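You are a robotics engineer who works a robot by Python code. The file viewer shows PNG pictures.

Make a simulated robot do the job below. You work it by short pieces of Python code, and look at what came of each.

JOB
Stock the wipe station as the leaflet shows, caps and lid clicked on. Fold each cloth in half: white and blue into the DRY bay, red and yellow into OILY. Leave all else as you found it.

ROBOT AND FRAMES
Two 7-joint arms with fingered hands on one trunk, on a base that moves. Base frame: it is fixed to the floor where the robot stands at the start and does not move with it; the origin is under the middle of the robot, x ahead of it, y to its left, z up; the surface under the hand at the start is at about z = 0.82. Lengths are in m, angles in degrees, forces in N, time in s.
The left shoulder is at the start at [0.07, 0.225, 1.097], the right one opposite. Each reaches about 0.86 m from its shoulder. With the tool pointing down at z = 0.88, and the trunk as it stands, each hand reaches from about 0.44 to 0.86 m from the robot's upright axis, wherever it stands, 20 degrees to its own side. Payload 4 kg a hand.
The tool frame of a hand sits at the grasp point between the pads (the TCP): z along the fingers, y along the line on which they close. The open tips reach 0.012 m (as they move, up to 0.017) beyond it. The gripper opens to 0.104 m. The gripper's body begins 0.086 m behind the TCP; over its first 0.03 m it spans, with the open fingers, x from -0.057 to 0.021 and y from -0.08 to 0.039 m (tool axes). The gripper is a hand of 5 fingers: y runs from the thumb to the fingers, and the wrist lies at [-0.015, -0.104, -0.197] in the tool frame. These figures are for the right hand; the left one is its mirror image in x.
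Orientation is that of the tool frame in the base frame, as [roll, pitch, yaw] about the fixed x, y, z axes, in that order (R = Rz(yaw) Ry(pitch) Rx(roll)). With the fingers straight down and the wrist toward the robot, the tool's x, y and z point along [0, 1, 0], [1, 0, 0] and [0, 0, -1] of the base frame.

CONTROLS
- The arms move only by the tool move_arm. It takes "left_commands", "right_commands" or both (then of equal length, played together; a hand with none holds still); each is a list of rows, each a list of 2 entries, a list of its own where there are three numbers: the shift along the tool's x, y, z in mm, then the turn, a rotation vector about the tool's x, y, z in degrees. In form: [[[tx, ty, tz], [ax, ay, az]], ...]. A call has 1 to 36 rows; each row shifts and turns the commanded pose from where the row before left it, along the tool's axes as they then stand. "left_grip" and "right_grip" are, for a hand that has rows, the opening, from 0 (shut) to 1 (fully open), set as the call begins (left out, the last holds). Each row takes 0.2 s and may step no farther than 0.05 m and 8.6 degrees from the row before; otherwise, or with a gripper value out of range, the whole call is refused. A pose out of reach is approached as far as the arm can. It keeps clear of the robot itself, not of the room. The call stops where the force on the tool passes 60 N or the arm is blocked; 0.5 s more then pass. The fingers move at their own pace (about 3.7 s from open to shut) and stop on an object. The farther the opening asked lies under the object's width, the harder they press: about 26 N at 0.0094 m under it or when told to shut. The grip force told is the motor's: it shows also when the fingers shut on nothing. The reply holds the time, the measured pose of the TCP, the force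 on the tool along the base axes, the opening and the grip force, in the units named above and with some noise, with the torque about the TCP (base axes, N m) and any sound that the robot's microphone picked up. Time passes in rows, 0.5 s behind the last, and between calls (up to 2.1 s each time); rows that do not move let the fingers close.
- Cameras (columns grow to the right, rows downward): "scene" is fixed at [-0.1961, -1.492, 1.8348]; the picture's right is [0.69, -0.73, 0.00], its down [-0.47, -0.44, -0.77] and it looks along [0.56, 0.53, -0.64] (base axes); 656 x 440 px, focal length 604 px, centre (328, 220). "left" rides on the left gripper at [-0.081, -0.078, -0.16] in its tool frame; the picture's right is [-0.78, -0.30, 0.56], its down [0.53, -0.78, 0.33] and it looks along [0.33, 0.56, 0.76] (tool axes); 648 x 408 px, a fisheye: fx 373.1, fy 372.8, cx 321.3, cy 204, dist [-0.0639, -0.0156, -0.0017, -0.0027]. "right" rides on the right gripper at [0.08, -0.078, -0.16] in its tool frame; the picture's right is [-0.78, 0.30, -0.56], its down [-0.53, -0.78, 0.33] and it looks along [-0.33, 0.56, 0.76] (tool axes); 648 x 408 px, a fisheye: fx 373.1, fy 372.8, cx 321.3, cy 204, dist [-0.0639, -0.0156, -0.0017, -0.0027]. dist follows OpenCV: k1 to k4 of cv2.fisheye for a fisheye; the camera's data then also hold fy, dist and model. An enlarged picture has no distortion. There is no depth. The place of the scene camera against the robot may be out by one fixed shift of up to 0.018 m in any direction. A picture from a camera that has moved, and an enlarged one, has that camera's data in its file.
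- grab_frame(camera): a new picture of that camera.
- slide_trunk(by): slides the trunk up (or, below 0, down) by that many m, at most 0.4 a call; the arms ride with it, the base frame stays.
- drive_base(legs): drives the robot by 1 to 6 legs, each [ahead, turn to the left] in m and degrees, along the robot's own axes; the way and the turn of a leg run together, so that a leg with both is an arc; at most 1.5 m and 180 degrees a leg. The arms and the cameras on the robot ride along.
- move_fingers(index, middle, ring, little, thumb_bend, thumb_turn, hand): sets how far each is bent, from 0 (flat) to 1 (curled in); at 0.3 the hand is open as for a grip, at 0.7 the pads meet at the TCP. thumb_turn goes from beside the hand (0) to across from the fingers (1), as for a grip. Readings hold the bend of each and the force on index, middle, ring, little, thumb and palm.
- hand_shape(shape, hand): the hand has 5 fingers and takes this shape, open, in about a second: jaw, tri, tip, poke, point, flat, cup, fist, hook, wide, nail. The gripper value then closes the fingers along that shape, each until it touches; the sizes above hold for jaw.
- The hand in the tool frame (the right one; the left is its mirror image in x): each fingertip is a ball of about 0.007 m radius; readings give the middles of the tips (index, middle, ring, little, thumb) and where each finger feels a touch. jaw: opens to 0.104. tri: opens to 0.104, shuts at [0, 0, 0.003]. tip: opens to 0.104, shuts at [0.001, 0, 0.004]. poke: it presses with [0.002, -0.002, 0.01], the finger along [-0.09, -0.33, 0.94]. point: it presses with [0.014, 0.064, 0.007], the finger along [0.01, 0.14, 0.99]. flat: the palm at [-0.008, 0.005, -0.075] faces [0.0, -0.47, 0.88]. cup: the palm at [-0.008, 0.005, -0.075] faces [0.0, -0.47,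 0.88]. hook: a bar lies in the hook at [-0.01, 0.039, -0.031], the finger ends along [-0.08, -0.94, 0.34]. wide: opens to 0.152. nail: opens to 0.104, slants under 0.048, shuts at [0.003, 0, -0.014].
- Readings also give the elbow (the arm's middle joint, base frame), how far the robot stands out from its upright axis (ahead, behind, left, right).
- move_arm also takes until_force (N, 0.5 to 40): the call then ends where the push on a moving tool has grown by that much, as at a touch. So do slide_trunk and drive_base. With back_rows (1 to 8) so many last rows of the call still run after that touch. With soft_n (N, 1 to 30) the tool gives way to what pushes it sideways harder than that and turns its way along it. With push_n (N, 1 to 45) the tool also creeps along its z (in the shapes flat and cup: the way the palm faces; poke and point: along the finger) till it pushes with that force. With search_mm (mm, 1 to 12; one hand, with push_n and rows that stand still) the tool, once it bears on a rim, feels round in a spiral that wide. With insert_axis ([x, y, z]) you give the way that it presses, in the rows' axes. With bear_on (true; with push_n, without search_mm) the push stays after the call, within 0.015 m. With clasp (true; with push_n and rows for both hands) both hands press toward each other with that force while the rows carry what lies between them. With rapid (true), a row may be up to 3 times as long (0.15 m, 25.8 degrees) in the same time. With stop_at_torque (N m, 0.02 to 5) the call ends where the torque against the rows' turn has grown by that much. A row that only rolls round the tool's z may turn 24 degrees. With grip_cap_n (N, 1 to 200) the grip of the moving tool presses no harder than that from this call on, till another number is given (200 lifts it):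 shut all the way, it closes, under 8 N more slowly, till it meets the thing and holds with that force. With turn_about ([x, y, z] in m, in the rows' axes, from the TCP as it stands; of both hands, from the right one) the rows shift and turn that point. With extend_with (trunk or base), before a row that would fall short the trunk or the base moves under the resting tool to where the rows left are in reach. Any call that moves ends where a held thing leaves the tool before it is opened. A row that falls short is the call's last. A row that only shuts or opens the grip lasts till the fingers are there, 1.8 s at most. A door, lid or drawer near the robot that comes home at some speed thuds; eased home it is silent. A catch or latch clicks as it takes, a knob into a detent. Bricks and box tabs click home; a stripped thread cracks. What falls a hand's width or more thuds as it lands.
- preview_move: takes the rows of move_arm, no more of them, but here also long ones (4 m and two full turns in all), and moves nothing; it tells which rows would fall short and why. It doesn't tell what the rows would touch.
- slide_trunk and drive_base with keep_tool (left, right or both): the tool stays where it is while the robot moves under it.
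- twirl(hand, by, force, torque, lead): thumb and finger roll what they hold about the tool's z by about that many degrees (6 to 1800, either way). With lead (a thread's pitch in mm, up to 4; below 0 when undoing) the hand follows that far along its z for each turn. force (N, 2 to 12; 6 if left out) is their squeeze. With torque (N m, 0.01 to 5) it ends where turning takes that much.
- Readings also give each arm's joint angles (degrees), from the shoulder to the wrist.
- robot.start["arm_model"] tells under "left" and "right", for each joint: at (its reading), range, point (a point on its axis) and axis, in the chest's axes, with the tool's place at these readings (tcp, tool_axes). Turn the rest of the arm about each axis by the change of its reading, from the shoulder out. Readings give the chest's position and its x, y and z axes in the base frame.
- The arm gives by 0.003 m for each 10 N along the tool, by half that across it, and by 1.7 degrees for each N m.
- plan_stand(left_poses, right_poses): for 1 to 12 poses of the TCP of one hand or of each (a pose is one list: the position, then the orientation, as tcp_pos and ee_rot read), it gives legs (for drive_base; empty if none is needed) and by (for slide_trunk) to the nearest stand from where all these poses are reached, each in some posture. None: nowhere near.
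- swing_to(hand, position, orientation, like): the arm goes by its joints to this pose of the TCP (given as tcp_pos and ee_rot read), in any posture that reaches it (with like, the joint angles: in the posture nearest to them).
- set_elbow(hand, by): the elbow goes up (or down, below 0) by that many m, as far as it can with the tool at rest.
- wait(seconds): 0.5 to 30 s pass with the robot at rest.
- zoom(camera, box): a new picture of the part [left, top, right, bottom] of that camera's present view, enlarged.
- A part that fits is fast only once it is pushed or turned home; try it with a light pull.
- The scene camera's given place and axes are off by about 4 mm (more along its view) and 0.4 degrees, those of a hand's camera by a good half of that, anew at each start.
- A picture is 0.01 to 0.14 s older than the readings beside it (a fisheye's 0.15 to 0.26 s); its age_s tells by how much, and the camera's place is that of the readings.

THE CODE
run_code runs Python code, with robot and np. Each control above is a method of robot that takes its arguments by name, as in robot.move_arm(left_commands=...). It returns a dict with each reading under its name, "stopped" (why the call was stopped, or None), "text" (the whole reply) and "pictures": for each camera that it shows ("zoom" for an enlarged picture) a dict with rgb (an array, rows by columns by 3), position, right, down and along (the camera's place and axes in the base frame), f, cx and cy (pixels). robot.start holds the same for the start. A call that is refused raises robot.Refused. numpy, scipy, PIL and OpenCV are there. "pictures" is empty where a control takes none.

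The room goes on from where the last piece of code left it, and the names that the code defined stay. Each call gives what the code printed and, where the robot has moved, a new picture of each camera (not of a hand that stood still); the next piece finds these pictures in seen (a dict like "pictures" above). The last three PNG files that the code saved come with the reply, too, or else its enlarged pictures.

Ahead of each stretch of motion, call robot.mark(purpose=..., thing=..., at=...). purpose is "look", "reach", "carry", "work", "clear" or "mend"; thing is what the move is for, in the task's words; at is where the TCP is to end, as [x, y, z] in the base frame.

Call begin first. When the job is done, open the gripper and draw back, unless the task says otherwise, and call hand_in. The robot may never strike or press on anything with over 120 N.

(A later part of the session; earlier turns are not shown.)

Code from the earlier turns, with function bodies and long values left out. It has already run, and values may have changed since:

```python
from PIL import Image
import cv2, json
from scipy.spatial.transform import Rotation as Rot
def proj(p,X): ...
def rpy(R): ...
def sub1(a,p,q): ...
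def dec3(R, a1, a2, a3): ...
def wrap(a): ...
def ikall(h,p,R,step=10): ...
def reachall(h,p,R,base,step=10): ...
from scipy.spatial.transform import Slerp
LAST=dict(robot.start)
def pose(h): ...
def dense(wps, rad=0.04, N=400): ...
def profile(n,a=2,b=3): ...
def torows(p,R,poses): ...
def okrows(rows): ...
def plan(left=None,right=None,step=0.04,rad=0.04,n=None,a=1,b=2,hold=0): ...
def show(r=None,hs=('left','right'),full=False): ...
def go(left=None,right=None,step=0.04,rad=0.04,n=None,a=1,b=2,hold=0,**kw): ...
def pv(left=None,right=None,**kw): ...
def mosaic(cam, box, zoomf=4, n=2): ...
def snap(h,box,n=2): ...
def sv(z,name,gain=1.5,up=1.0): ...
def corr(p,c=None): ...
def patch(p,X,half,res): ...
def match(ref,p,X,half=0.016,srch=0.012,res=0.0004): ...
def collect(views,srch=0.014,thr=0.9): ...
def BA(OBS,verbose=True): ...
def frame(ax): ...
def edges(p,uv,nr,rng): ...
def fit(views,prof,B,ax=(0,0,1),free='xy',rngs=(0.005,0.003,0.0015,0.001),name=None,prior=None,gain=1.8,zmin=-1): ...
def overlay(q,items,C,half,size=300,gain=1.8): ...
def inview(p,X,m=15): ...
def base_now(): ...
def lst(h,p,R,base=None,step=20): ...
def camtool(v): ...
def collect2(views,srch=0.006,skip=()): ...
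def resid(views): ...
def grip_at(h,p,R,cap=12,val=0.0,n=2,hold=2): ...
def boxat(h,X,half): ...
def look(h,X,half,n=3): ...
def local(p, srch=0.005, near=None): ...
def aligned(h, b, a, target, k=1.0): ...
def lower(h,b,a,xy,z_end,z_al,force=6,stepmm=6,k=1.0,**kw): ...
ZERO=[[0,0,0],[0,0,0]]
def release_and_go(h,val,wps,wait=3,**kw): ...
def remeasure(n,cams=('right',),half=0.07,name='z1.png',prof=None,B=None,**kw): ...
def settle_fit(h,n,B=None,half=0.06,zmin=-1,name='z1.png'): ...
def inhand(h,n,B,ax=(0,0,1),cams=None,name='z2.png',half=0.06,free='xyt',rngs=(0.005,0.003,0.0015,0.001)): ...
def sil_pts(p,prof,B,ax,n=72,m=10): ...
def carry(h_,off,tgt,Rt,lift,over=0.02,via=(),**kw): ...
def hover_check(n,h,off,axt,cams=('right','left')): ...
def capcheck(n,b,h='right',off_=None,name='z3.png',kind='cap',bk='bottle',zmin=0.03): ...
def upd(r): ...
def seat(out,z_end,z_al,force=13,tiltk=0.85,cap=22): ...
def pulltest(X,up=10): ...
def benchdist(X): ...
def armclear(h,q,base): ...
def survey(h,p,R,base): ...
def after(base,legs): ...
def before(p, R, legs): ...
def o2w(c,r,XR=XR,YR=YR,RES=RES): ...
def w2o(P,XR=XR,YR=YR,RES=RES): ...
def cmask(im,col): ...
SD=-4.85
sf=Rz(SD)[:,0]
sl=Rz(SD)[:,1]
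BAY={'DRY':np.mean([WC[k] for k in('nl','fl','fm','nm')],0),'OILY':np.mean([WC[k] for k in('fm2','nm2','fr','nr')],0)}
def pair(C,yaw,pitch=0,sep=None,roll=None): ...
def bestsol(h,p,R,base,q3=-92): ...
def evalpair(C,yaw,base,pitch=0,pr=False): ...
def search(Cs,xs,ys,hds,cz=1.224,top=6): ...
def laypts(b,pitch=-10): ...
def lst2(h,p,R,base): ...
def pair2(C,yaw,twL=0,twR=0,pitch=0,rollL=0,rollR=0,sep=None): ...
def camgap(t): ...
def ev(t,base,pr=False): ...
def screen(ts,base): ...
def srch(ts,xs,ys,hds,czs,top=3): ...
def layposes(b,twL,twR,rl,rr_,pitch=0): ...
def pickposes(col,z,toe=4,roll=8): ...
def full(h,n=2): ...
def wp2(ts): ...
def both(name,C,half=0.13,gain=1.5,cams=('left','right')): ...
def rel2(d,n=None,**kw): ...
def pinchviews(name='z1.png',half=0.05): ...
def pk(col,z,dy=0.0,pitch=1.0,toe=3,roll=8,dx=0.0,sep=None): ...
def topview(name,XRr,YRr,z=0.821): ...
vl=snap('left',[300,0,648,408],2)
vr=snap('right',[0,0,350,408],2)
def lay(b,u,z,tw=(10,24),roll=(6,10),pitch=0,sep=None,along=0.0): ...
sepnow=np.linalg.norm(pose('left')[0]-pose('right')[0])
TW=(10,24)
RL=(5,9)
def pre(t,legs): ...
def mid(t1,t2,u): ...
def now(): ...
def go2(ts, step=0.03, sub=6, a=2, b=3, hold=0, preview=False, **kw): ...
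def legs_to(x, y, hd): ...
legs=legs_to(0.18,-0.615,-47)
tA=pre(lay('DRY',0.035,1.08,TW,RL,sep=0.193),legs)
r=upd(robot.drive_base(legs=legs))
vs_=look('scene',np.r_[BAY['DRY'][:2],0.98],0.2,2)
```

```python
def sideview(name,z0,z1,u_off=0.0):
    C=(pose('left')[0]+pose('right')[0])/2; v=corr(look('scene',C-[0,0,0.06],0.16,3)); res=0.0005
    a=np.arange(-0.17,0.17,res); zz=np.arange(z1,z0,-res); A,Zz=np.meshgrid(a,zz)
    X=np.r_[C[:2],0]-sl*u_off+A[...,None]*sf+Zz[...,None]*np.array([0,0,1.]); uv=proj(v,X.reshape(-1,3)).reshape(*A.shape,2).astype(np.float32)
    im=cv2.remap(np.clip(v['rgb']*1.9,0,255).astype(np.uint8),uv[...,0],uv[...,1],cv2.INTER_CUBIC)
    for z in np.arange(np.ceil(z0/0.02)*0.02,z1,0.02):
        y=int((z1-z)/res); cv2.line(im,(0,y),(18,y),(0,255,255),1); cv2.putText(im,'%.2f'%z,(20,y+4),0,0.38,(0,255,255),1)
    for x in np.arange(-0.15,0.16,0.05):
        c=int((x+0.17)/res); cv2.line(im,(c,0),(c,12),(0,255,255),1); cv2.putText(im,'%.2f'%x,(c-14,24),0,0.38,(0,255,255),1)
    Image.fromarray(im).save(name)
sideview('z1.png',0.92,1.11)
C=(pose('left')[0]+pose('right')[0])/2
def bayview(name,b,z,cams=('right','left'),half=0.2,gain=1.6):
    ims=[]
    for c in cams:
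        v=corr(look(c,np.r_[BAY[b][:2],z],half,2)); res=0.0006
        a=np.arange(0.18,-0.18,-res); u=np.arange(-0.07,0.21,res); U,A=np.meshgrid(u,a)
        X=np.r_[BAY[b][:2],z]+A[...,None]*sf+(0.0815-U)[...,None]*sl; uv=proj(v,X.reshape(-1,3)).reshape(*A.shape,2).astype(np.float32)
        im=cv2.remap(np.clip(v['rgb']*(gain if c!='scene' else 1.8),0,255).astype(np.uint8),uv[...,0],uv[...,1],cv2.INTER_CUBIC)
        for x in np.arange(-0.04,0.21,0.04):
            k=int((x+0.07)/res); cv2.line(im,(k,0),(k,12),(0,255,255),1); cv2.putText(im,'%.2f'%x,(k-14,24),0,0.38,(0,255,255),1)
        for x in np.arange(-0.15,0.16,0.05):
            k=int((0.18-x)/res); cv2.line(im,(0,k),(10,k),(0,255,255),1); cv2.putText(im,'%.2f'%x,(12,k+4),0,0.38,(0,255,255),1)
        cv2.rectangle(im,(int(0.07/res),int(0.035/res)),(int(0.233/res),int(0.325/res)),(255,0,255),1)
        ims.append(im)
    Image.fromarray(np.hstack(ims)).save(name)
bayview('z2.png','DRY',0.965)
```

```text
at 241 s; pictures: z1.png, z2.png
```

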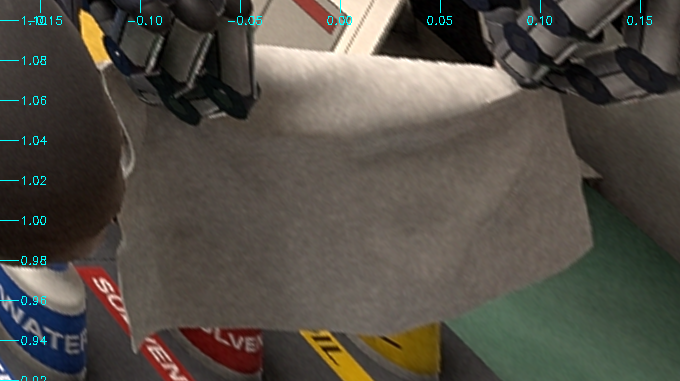

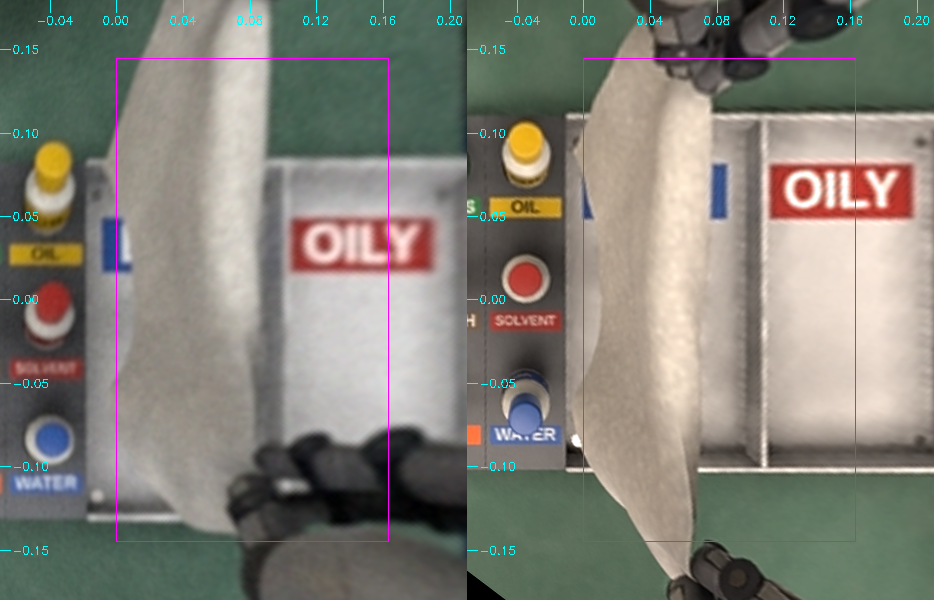

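```python
def LY(b,u,z,**k): return lay(b,u,z,TW,RL,sep=0.193,**k)
ts=[LY('DRY',0.042,1.03),LY('DRY',0.040,0.99),LY('DRY',0.012,0.956)]
assert go2(ts+[LY('DRY',0.135,0.84)],preview=True)
r=go2(ts,step=0.02,hold=1); show()
bayview('z2.png','DRY',0.835,cams=('right','left','scene'))
```

```text
13 rows every row is in reach
t 243.2 stopped None base [0.1742, -0.6156, -46.8] chest [0.1797, -0.6145, 1.2619]
  left [0.7907, -0.8755, 0.9556] [180.0, 5.1, 5.1] F [-1.1, -1.7, 0.8] w 0.0 g 13.4 ff [0.0, 0.0, 0.0, 0.0, 0.0, 0.1] q [67.8, 54.6, -76.3, 83.0, 91.8, -48.7, -14.6] el [0.712, -0.477, 1.188]
  right [0.5983, -0.859, 0.9558] [-179.7, -9.0, 19.1] F [0.5, -0.6, 1.3] w 0.0 g 12.4 ff [0.1, 0.0, 0.0, 0.0, 0.0, 0.1] q [73.0, -6.2, -94.5, 91.9, 37.6, -101.2, 123.1] el [0.316, -1.009, 1.165]
at 244 s; pictures: scene, right, left, z2.png
```

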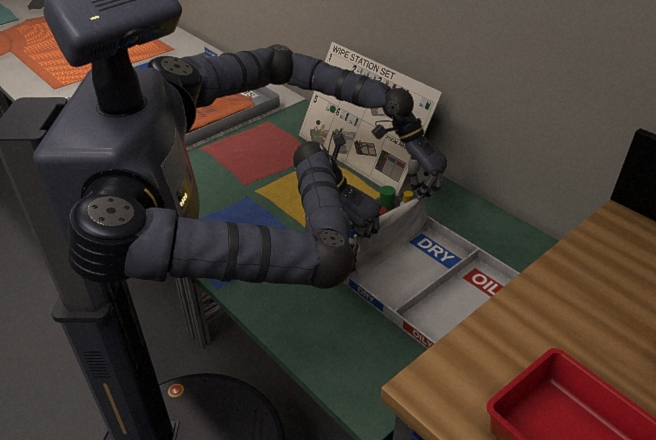

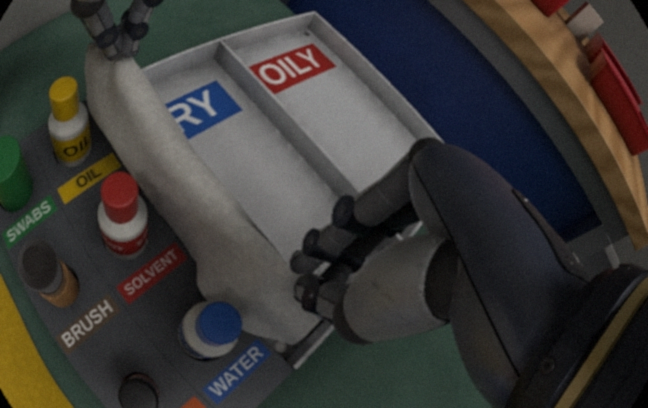

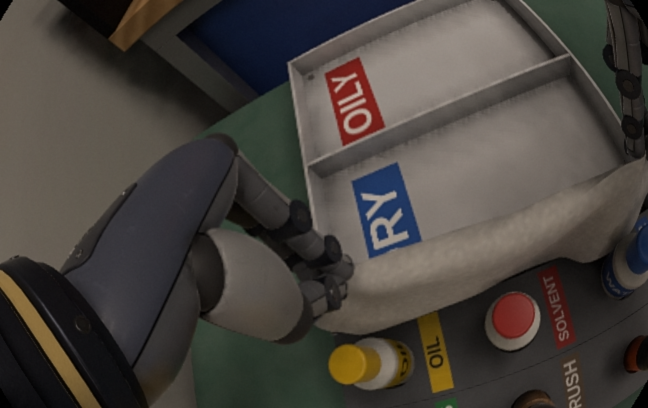

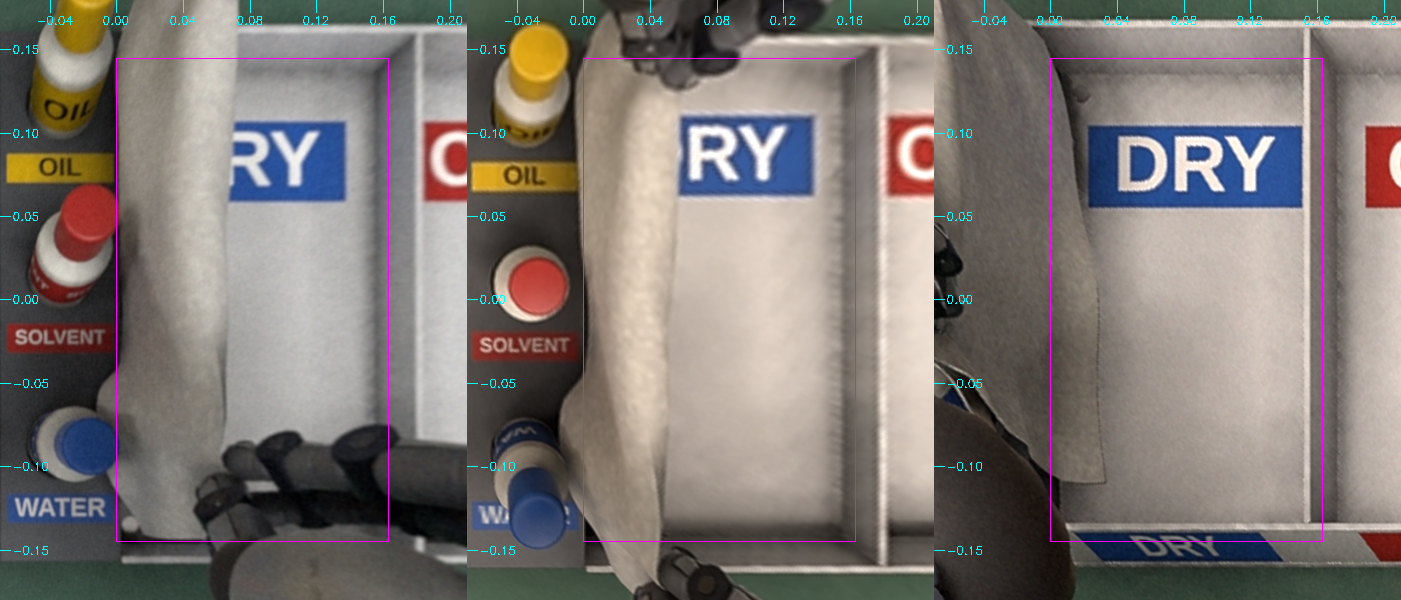

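```python
ts=[LY('DRY',0.052,0.948),LY('DRY',0.085,0.915)]
r=go2(ts,step=0.012,hold=1); show()
bayview('z2.png','DRY',0.828,cams=('right','left','scene'))
```

```text
t 246.1 stopped None base [0.1742, -0.6156, -46.8] chest [0.1798, -0.6147, 1.2618]
  left [0.7848, -0.9477, 0.9149] [180.0, 5.1, 5.1] F [0.1, 0.5, 0.5] w 0.0 g 13.3 ff [0.1, 0.0, 0.0, 0.0, 0.1, 0.0] q [67.6, 40.9, -78.6, 68.5, 90.5, -45.6, -16.2] el [0.705, -0.553, 1.166]
  right [0.5928, -0.9313, 0.9156] [179.8, -9.2, 19.1] F [-0.1, -0.5, 1.5] w 0.0 g 13.4 ff [0.0, 0.0, 0.0, 0.1, 0.0, 0.0] q [70.9, 2.8, -96.6, 90.8, 33.5, -92.1, 118.9] el [0.2781, -1.044, 1.151]
at 246 s; pictures: scene, right, left, z2.png
```

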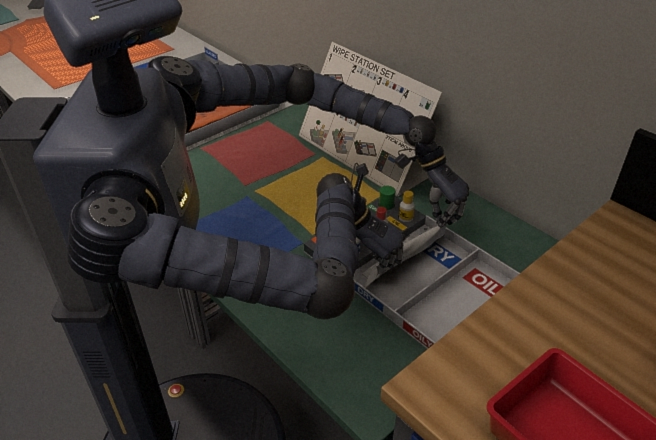

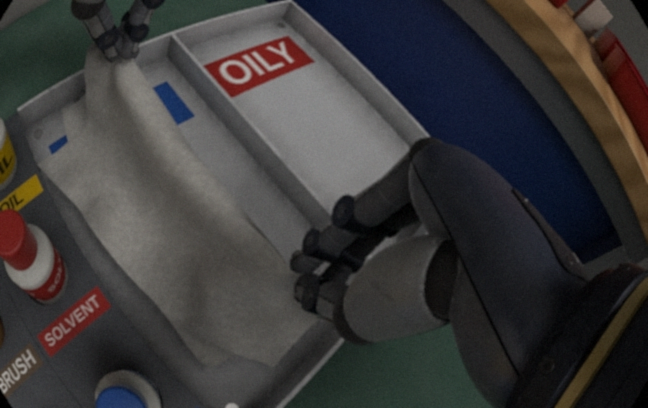

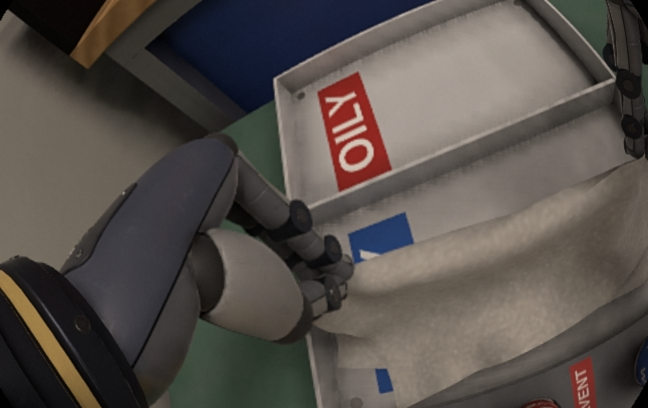

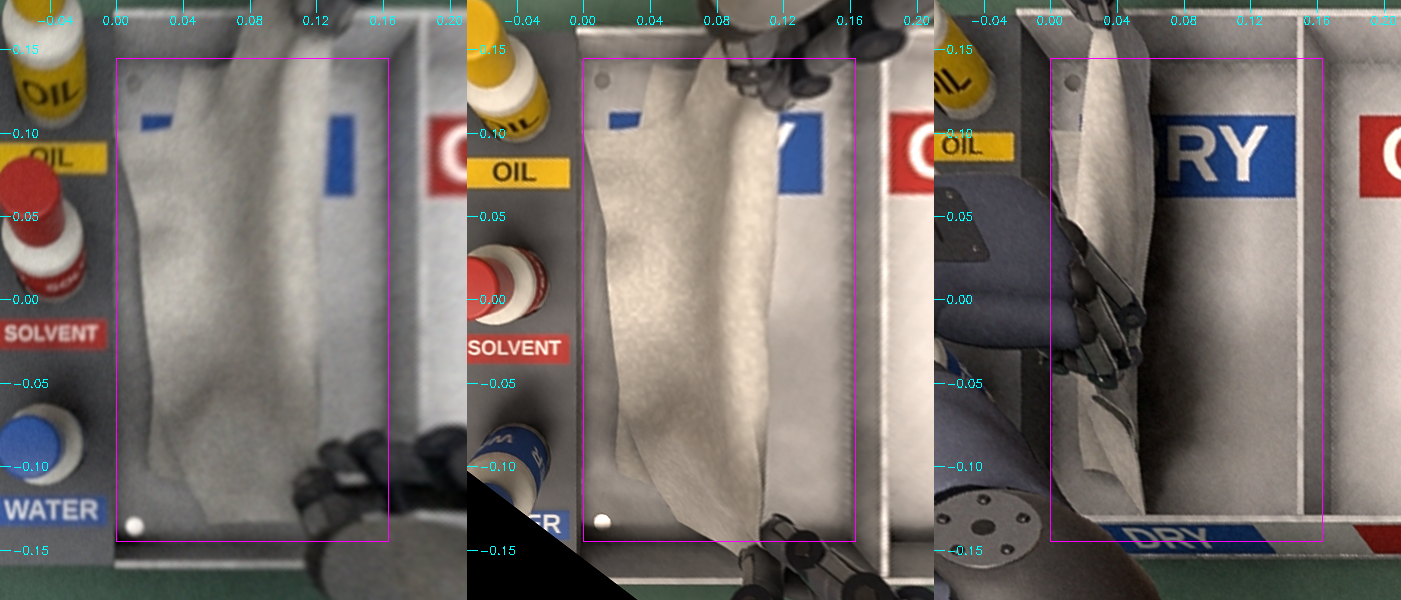

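```python
ts=[LY('DRY',0.117,0.878),LY('DRY',0.133,0.845)]
r=go2(ts,step=0.012,hold=1); show()
bayview('z2.png','DRY',0.828,cams=('right','left','scene'))
```

```text
t 248.8 stopped None base [0.1742, -0.6156, -46.8] chest [0.1797, -0.6146, 1.2617]
  left [0.7804, -0.9949, 0.8451] [180.0, 4.6, 5.1] F [0.1, 1.2, 1.7] w 0.0 g 12.8 ff [0.0, 0.0, 0.0, 0.0, 0.0, 0.1] q [62.9, 27.4, -76.7, 49.3, 91.8, -41.4, -26.1] el [0.675, -0.618, 1.128]
  right [0.5877, -0.9789, 0.8452] [179.6, -8.7, 19.3] F [0.4, 2.2, 2.4] w 0.0 g 13.5 ff [0.1, 1.9, 0.0, 0.0, 0.0, 0.0] q [67.0, 6.0, -101.7, 82.9, 29.4, -80.7, 117.9] el [0.259, -1.05, 1.129]
at 249 s; pictures: scene, right, left, z2.png
```

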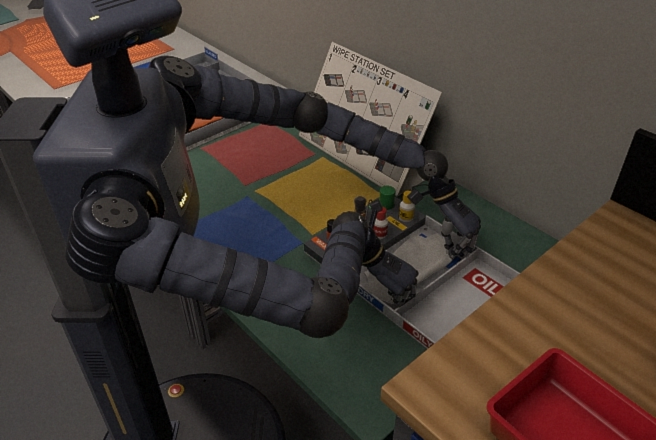

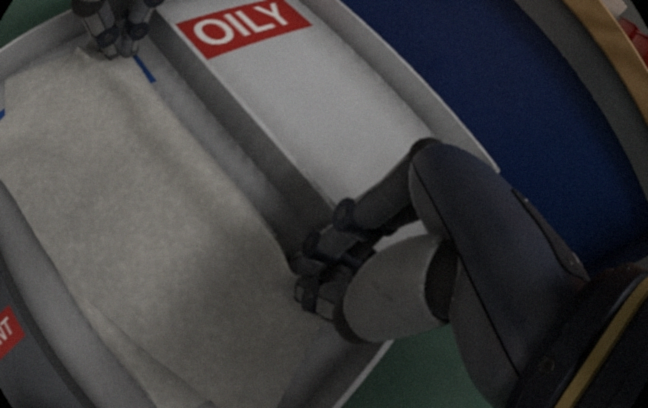

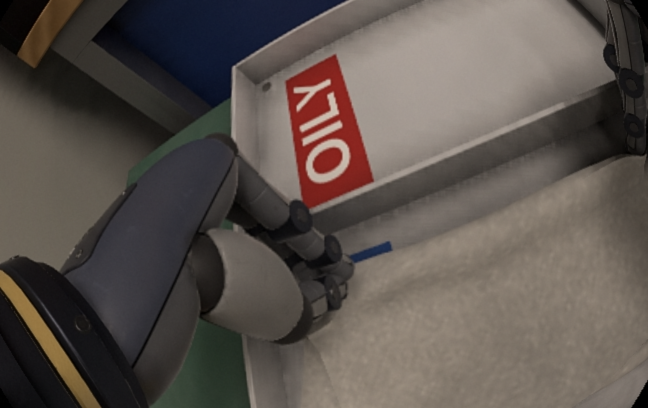

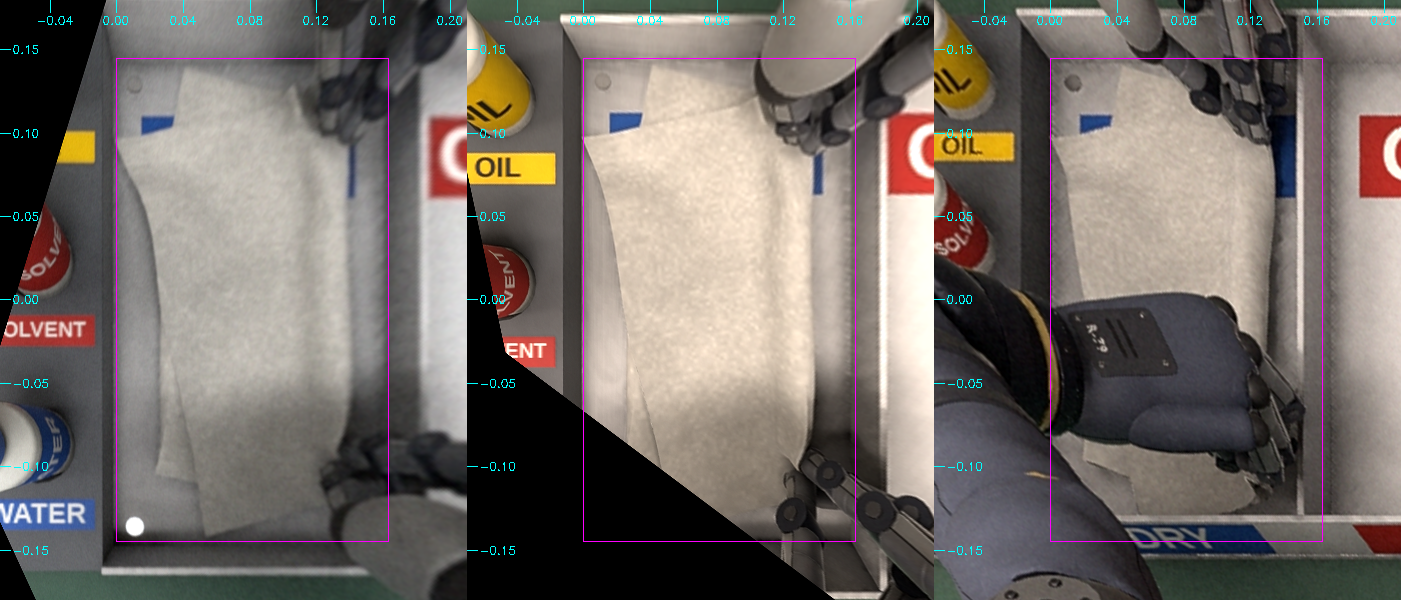

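```python
robot.mark(purpose='clear',thing='white cloth',at=list(LY('DRY',0.12,0.9)['left'][0]))
r=go2([LY('DRY',0.122,0.845)],step=0.003,a=0,b=0,hold=1,left_grip=0.2,right_grip=0.2); show()
r=go2([LY('DRY',0.120,0.875),LY('DRY',0.10,0.92)],step=0.02,hold=1); show()
bayview('z2.png','DRY',0.826,cams=('right','left','scene'))
```

```text
t 250.4 stopped None base [0.1741, -0.6156, -46.8] chest [0.179, -0.6125, 1.2617]
  left [0.7813, -0.9828, 0.8465] [179.8, 5.2, 5.2] F [0.3, 2.1, 2.5] w 0.0203 g 0.1 ff [0.0, 2.5, 0.1, 0.0, 0.1, 0.1] q [62.2, 29.4, -76.2, 51.5, 92.2, -41.7, -26.1] el [0.679, -0.607, 1.128]
  right [0.5884, -0.9635, 0.8466] [-179.9, -9.0, 19.3] F [-2.7, 7.2, 3.3] w 0.0207 g 0.0 ff [0.1, 8.6, 0.0, 0.1, 0.1, 0.0] q [66.4, 5.0, -101.3, 83.4, 29.5, -81.7, 118.5] el [0.262, -1.0461, 1.126]
t 252.5 stopped None base [0.1742, -0.6156, -46.8] chest [0.1798, -0.6147, 1.2622]
  left [0.7839, -0.9646, 0.9188] [-180.0, 5.2, 5.2] F [-0.1, -0.5, 1.5] w 0.0203 g 0.0 ff [0.0, 0.0, 0.0, 0.0, 0.0, 0.0] q [68.4, 38.0, -78.3, 65.4, 90.4, -46.4, -16.4] el [0.703, -0.57, 1.166]
  right [0.5916, -0.9521, 0.9183] [-179.7, -9.0, 18.6] F [1.2, -0.4, 1.5] w 0.0203 g 0.0 ff [0.0, 0.1, 0.0, 0.0, 0.0, 0.0] q [72.0, 5.0, -96.5, 90.6, 34.9, -90.3, 117.6] el [0.271, -1.055, 1.158]
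at 252 s; pictures: scene, right, left, z2.png
```

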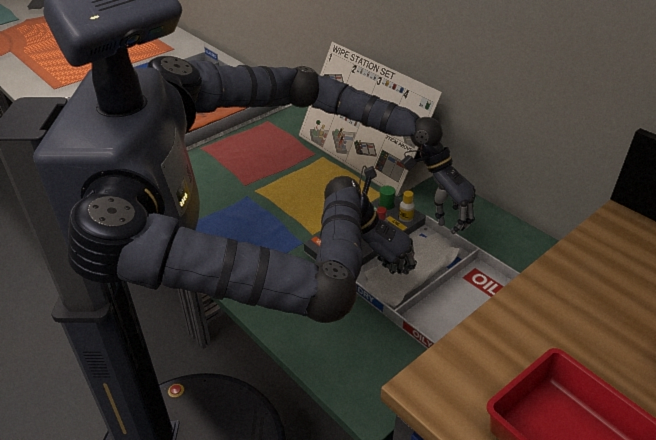

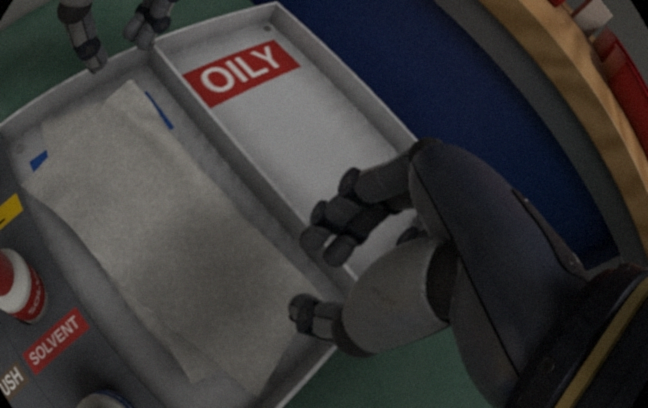

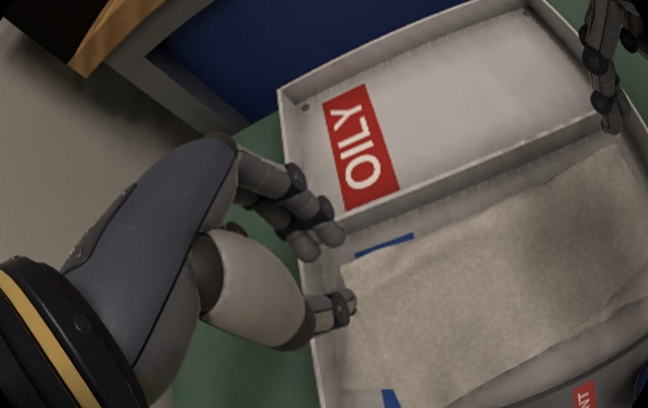

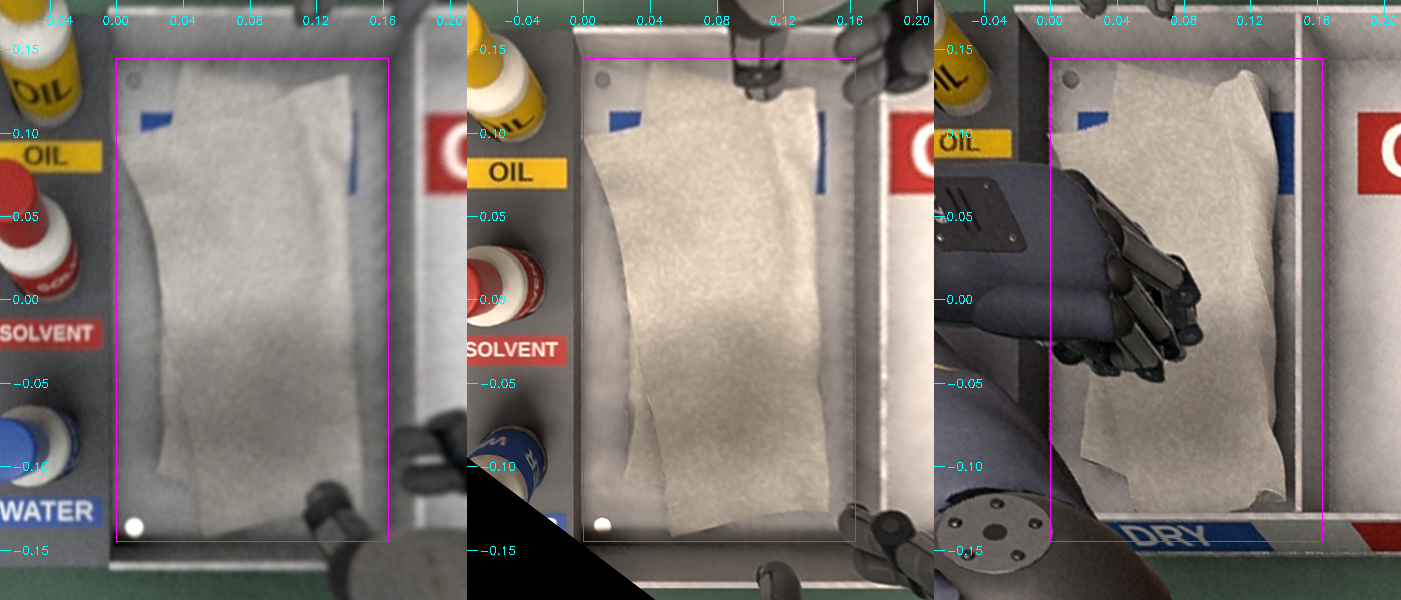

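```python
def BP(b,u,a,z): return np.r_[(BAY[b]+sl*(0.0815-u)+sf*a)[:2],z]
ims=[]
for a in(0.085,-0.085):
    v=look('scene',BP('DRY',0.1,a,0.83),0.06,4); ims.append(np.clip(v['rgb']*1.9,0,255).astype(np.uint8))
Image.fromarray(np.hstack(ims)).save('z1.png')
ims=[]
for c,a in(('right',0.1),('left',-0.1)):
    v=look(c,BP('DRY',0.09,a,0.83),0.06,3); ims.append(np.clip(v['rgb']*2.0,0,255).astype(np.uint8))
Image.fromarray(np.hstack(ims)).save('z2.png')
```

```text
at 252 s; pictures: z1.png, z2.png
```

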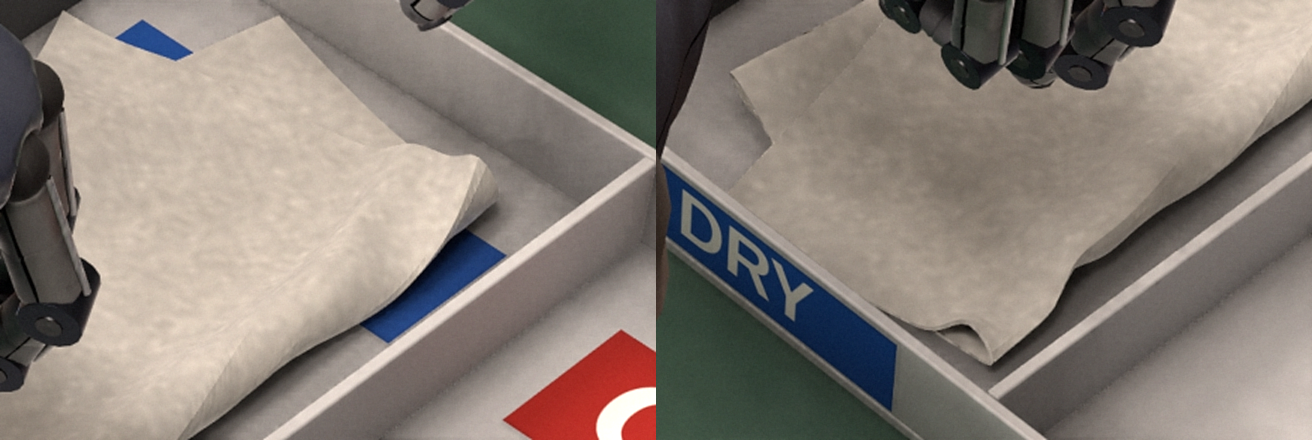

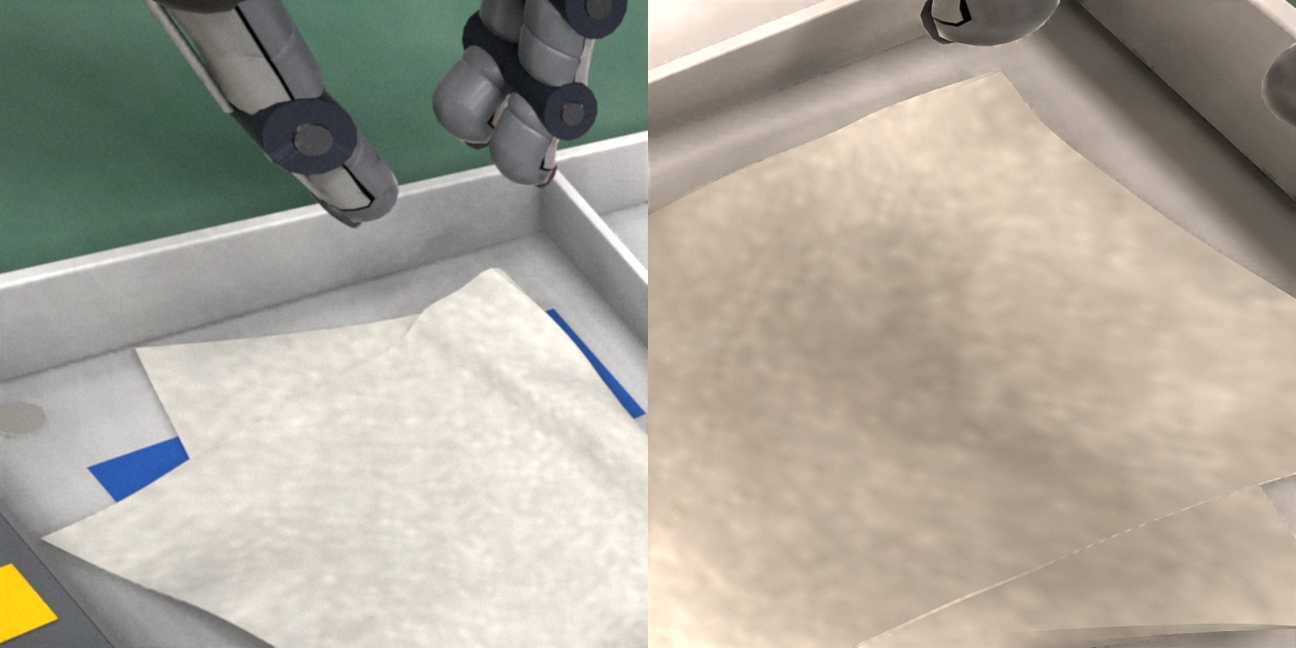

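```python
bayview('b1.png','DRY',0.829)
sv(look('scene',np.r_[0.68,-0.75,0.82],0.45,2),'s1.png',1.7)
show()
```

```text
t 252.5 stopped None base [0.1742, -0.6156, -46.8] chest [0.1798, -0.6147, 1.2622]
  left [0.7839, -0.9646, 0.9188] [-180.0, 5.2, 5.2] F [-0.1, -0.5, 1.5] w 0.0203 g 0.0 ff [0.0, 0.0, 0.0, 0.0, 0.0, 0.0] q [68.4, 38.0, -78.3, 65.4, 90.4, -46.4, -16.4] el [0.703, -0.57, 1.166]
  right [0.5916, -0.9521, 0.9183] [-179.7, -9.0, 18.6] F [1.2, -0.4, 1.5] w 0.0203 g 0.0 ff [0.0, 0.1, 0.0, 0.0, 0.0, 0.0] q [72.0, 5.0, -96.5, 90.6, 34.9, -90.3, 117.6] el [0.271, -1.055, 1.158]
at 252 s; pictures: b1.png, s1.png
```

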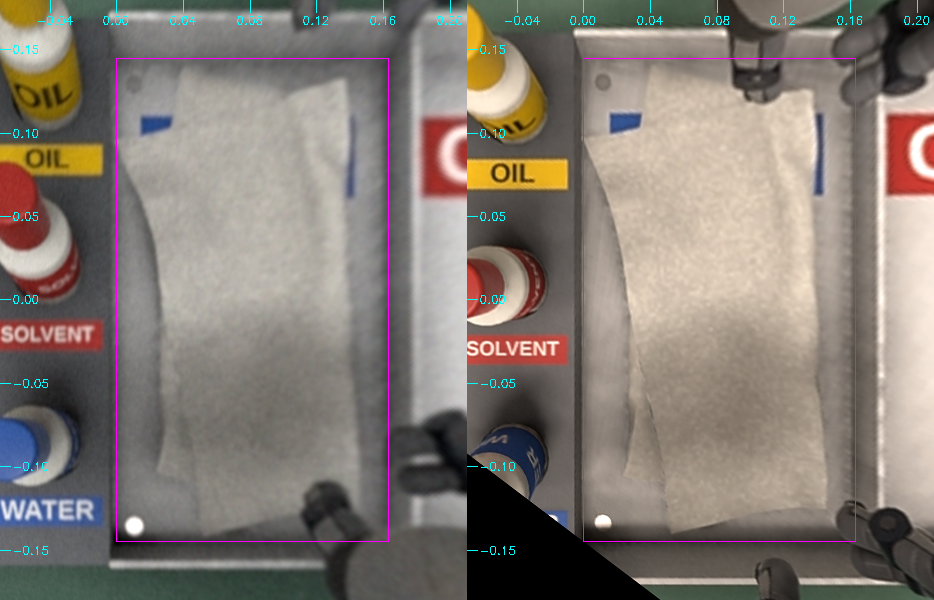

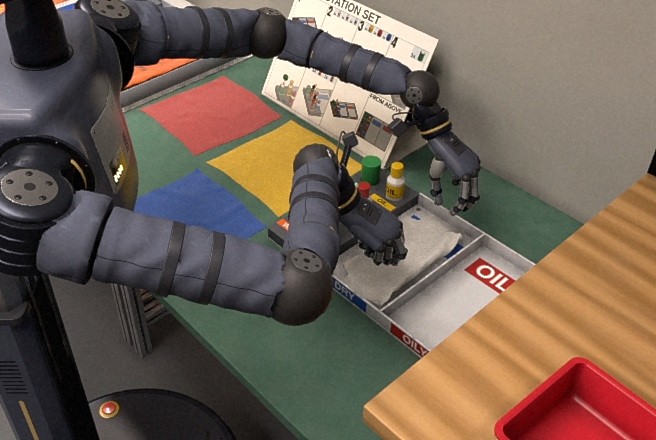

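```python
def touchpair(b,L,R_,z,pitch=-7,tw=TW,rl=RL,off=0.016):
    t=lay(b,0.08,z,tw,rl,pitch=pitch); out={}
    for h,(u,a) in(('left',L),('right',R_)):
        R=t[h][1]; y=R[:,1].copy(); y[2]=0; y/=np.linalg.norm(y)
        out[h]=(BP(b,u,a,z)-off*y,R)
    return out
A0=touchpair('DRY',(0.070,0.075),(0.097,-0.105),0.865)
A1=touchpair('DRY',(0.070,0.075),(0.097,-0.105),0.842)
A2=touchpair('DRY',(0.101,0.100),(0.078,-0.080),0.838)
print([round(camgap(t),3) for t in(now(),A0,A1,A2)])
for t in(A1,A2): ev(t,base_now(),True)
go2([A0,A1,A2],preview=True)
show(full=True)
print(robot.start['arm_model']['right'])
```

```text
[np.float64(0.093), np.float64(0.082), np.float64(0.082), np.float64(0.096)]
    left D=0.549 [ 67.  41. -91.  69.  89. -40. -11.] m56 elbow [ 0.7  -0.55  1.16] [0.612, 0.336, 0.272]
    right D=0.490 [ 59.   7. -93.  88.  27. -84. 116.] m29 elbow [ 0.24 -1.04  1.09] [0.096, 0.101, 0.23]
    left D=0.586 [  74.   32. -102.   55.  106.  -37.  -22.] m44 elbow [ 0.7  -0.61  1.18] [0.564, 0.304, 0.24]
    right D=0.514 [ 60.   1. -94.  81.  28. -82. 116.] m23 elbow [ 0.27 -1.02  1.1 ] [0.116, 0.121, 0.249]
Traceback (most recent call last):
  File "code93", line 24, in go2
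    P=[sm(u*s[-1]) for u in profile(n,a,b)]
       ~~^^^^^^^^^
  File "code93", line 16, in sm
    t=at(x)
  File "code93", line 14, in at
    x=min(max(x,0),s[-1]); i=min(np.searchsorted(s,x,side='right')-1,len(seg)-1); return mid(ts[i],ts[i+1],(x-s[i])/seg[i])
                                                                                         ~~~^^^^^^^^^^^^^^^^^^^^^^^^^^^^^^^
  File "code93", line 6, in mid
    return {h:(c+s*d/2,Slerp([0,1],Rot.from_matrix([t1[h][1],t2[h][1]]))(u).as_matrix()) for h,s in(('left',1),('right',-1))}
                       ~~~~~~~~~~~~~~~~~~~~~~~~~~~~~~~~~~~~~~~~~~~~~~~~~^^^
ValueError: Interpolation times must be within the range [0, 1], both inclusive.
at 252 s; pictures: none, as the robot has not moved
```

```python
_mid0=mid
def mid(t1,t2,u): return _mid0(t1,t2,float(min(max(u,0),1)))
A0=touchpair('DRY',(0.072,0.078),(0.094,-0.108),0.865)
A1=touchpair('DRY',(0.072,0.078),(0.094,-0.108),0.843)
A2=touchpair('DRY',(0.103,0.103),(0.075,-0.083),0.838)
print([round(camgap(t),3) for t in(now(),A0,A1,A2)])
go2([A0,A1,A2],preview=True)
show(full=True)
```

```text
[np.float64(0.093), np.float64(0.088), np.float64(0.088), np.float64(0.104)]
8 rows every row is in reach
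t 252.5 stopped None base [0.1742, -0.6156, -46.8] chest [0.1798, -0.6147, 1.2622]
  left [0.7839, -0.9646, 0.9188] [-180.0, 5.2, 5.2] F [-0.1, -0.5, 1.5] w 0.0203 g 0.0 ff [0.0, 0.0, 0.0, 0.0, 0.0, 0.0] q [68.4, 38.0, -78.3, 65.4, 90.4, -46.4, -16.4] el [0.703, -0.57, 1.166]
   tips [[-0.0094, 0.0183, 0.0039], [0.0092, 0.0187, 0.0044], [0.0249, -0.0072, -0.055], [0.0374, -0.0083, -0.0619], [0.0, -0.019, 0.0028]] bend [0.62, 0.62, 0.95, 0.96, 0.62, 1.0] T [0.12, -0.14, -0.11]
  right [0.5916, -0.9521, 0.9183] [-179.7, -9.0, 18.6] F [1.2, -0.4, 1.5] w 0.0203 g 0.0 ff [0.0, 0.1, 0.0, 0.0, 0.0, 0.0] q [72.0, 5.0, -96.5, 90.6, 34.9, -90.3, 117.6] el [0.271, -1.055, 1.158]
   tips [[0.0092, 0.0168, 0.0043], [-0.008, 0.0177, 0.0035], [-0.025, -0.0074, -0.0559], [-0.0362, -0.0086, -0.0625], [0.0003, -0.0191, 0.0031]] bend [0.62, 0.61, 0.95, 0.96, 0.62, 1.0] T [0.05, 0.13, -0.27]
at 252 s; pictures: scene
```

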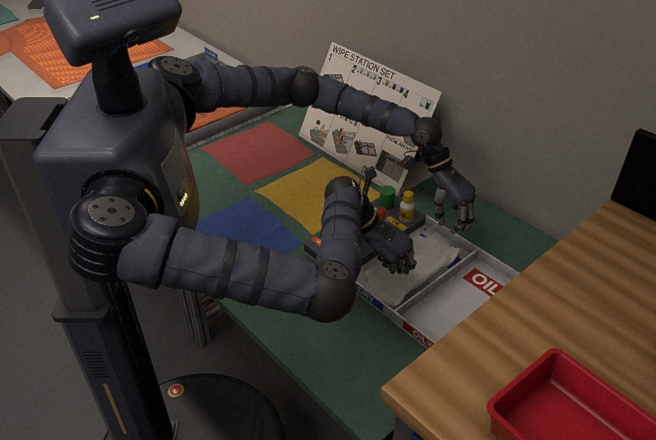

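```python
robot.mark(purpose='mend',thing='white cloth',at=[float(x) for x in A1['left'][0]])
go2([A0,A1],step=0.025)
show()
r=upd(robot.move_arm(left_commands=[ZERO]*4,right_commands=[ZERO]*4,push_n=3.5))
show()
bayview('b1.png','DRY',0.829)
```

```text
t 254.1 stopped None base [0.1742, -0.6156, -46.8] chest [0.1799, -0.6145, 1.2606]
  left [0.7661, -0.9171, 0.8425] [-173.0, 3.7, 5.7] F [-1.0, -0.5, 1.2] w 0.0203 g 0.0 ff [0.1, 0.0, 0.0, 0.1, 0.0, 0.0] q [64.1, 40.0, -84.0, 68.5, 85.3, -43.9, -12.1] el [0.699, -0.553, 1.146]
  right [0.5752, -0.924, 0.8431] [-173.8, -11.8, 18.2] F [-0.1, 0.6, 0.4] w 0.0203 g 0.1 ff [0.0, 0.1, 0.0, 0.1, 0.0, 0.1] q [64.2, 6.1, -99.2, 88.8, 31.0, -82.1, 121.3] el [0.254, -1.046, 1.114]
t 255.1 stopped None base [0.1742, -0.6156, -46.8] chest [0.1795, -0.6144, 1.2607]
  left [0.7653, -0.9165, 0.8406] [-173.0, 3.6, 5.6] F [-0.6, -0.4, 1.6] w 0.0203 g 0.0 ff [0.1, 0.1, 0.0, 0.1, 0.1, 0.0] q [63.8, 39.9, -84.0, 68.5, 85.2, -43.6, -12.2] el [0.699, -0.553, 1.145]
  right [0.5758, -0.924, 0.8406] [-174.0, -11.8, 18.2] F [0.4, -0.3, 3.5] w 0.0203 g 0.0 ff [0.0, 0.0, 0.0, 0.1, 0.1, 0.0] q [63.9, 5.9, -99.4, 88.2, 30.6, -81.9, 121.4] el [0.254, -1.045, 1.112]
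at 255 s; pictures: scene, right, left, b1.png
```

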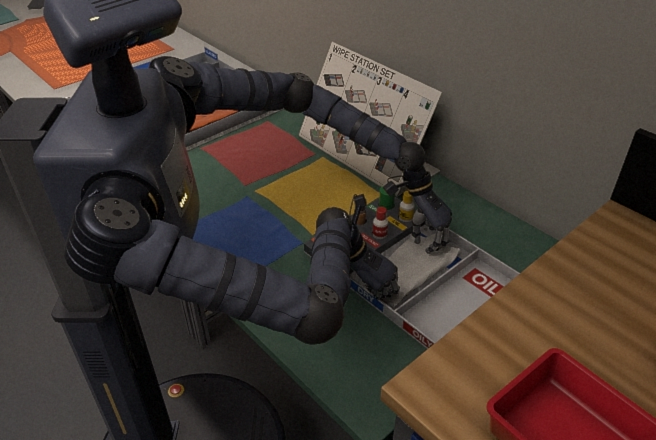

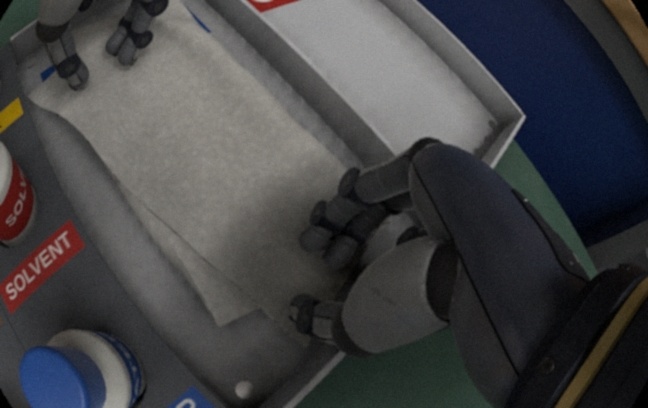

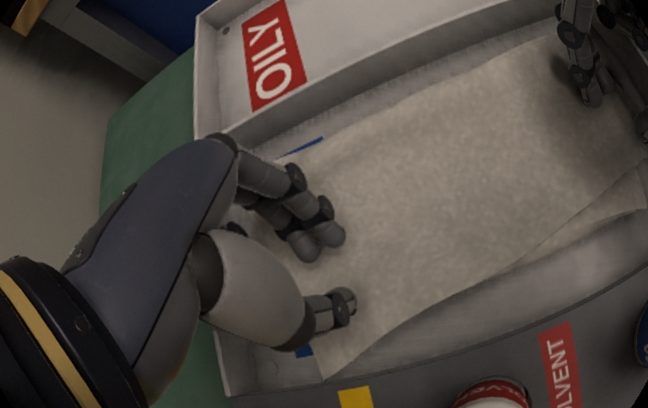

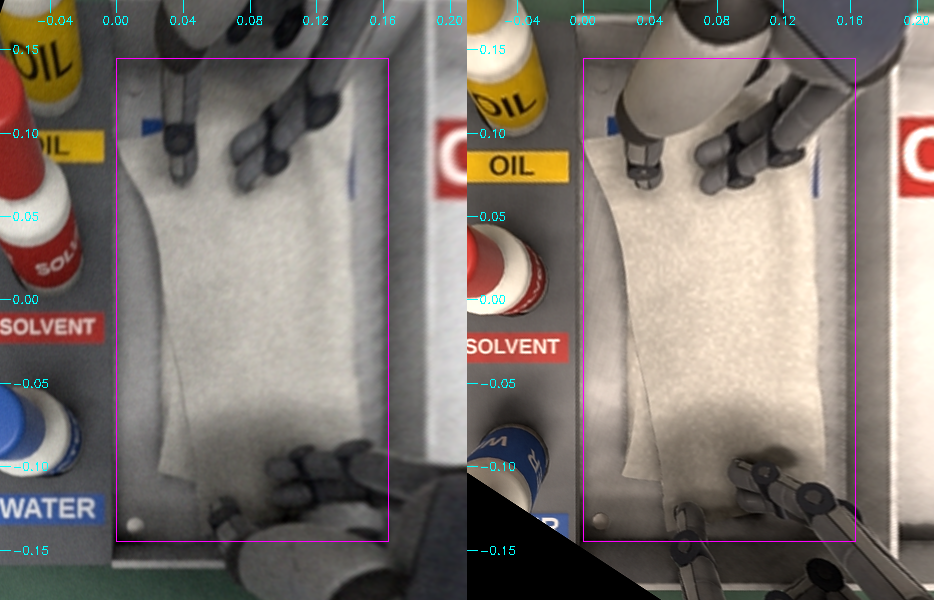

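```python
r=upd(robot.move_arm(left_commands=[ZERO]*3,right_commands=[ZERO]*3,push_n=5.5)); show()
def dragby(dL,dR,n=5,**kw):
    t=now(); w={}
    for h,d in(('left',dL),('right',dR)):
        w[h]=[(t[h][0]-sl*d[0]+sf*d[1],t[h][1])]
    return go(**w,n=n,**kw)
ff=[sum(LAST[h+'_finger forces']) for h in('left','right')]; print(ff)
if min(ff)>1.0:
    dragby((0.016,0.013),(-0.010,0.013),n=4,push_n=5); show()
bayview('b1.png','DRY',0.829)
```

```text
t 256.1 stopped None base [0.1742, -0.6156, -46.8] chest [0.1791, -0.6142, 1.2607]
  left [0.7654, -0.9165, 0.8392] [-173.1, 3.6, 5.6] F [0.0, -1.4, 3.8] w 0.0207 g 0.0 ff [0.1, 0.0, 0.0, 0.0, 0.0, 0.1] q [63.6, 39.8, -84.0, 68.2, 85.2, -43.3, -12.5] el [0.698, -0.553, 1.144]
  right [0.5761, -0.9239, 0.8402] [-173.9, -11.7, 18.3] F [1.0, -0.6, 5.6] w 0.0199 g 0.0 ff [0.0, 0.0, 0.0, 0.1, 0.0, 0.1] q [63.8, 5.8, -99.3, 88.0, 30.7, -81.7, 121.1] el [0.254, -1.044, 1.112]
[0.2, 0.2]
at 256 s; pictures: scene, b1.png
```

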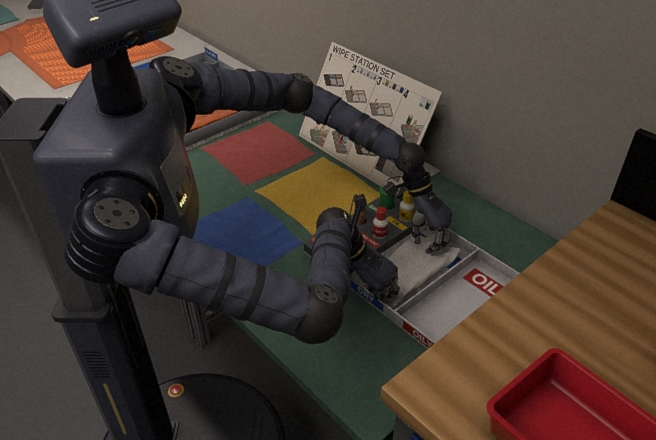

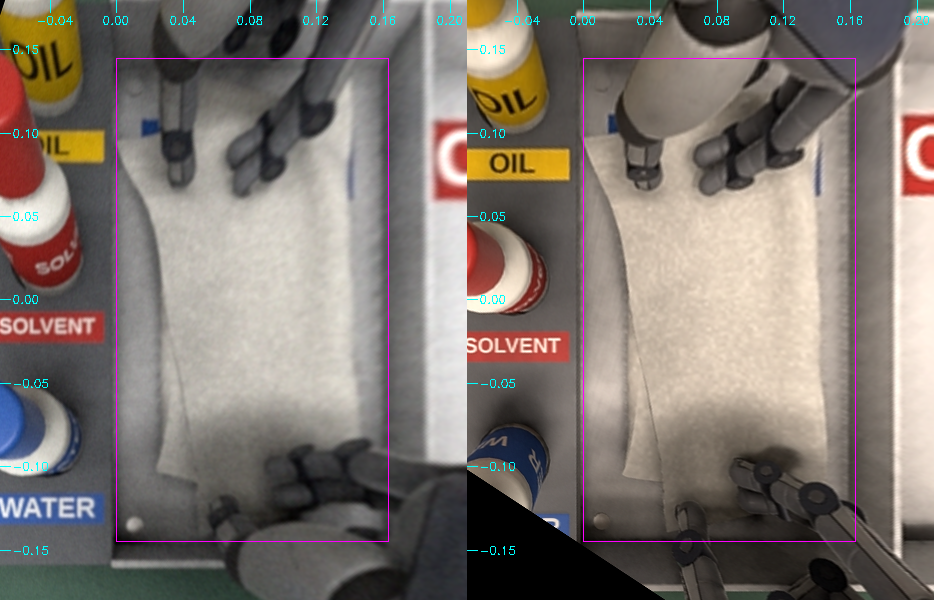

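```python
dragby((0.016,0.013),(-0.010,0.013),n=5,push_n=5); show()
bayview('b1.png','DRY',0.829)
```

```text
t 257.6 stopped None base [0.1742, -0.6156, -46.8] chest [0.1783, -0.6137, 1.2607]
  left [0.7765, -0.9332, 0.8389] [-173.3, 3.6, 5.7] F [-0.6, 1.9, 6.5] w 0.0191 g 0.1 ff [0.0, 0.0, 0.0, 0.0, 0.1, 0.0] q [63.9, 36.0, -82.5, 61.4, 87.5, -44.4, -16.9] el [0.693, -0.574, 1.14]
  right [0.5884, -0.9148, 0.8413] [-173.8, -11.6, 18.1] F [-1.4, -0.6, 4.5] w 0.0199 g 0.2 ff [0.0, 0.0, 0.0, 0.1, 0.1, 0.1] q [63.6, 3.1, -98.7, 84.9, 31.1, -81.9, 120.4] el [0.266, -1.033, 1.111]
at 258 s; pictures: scene, right, left, b1.png
```

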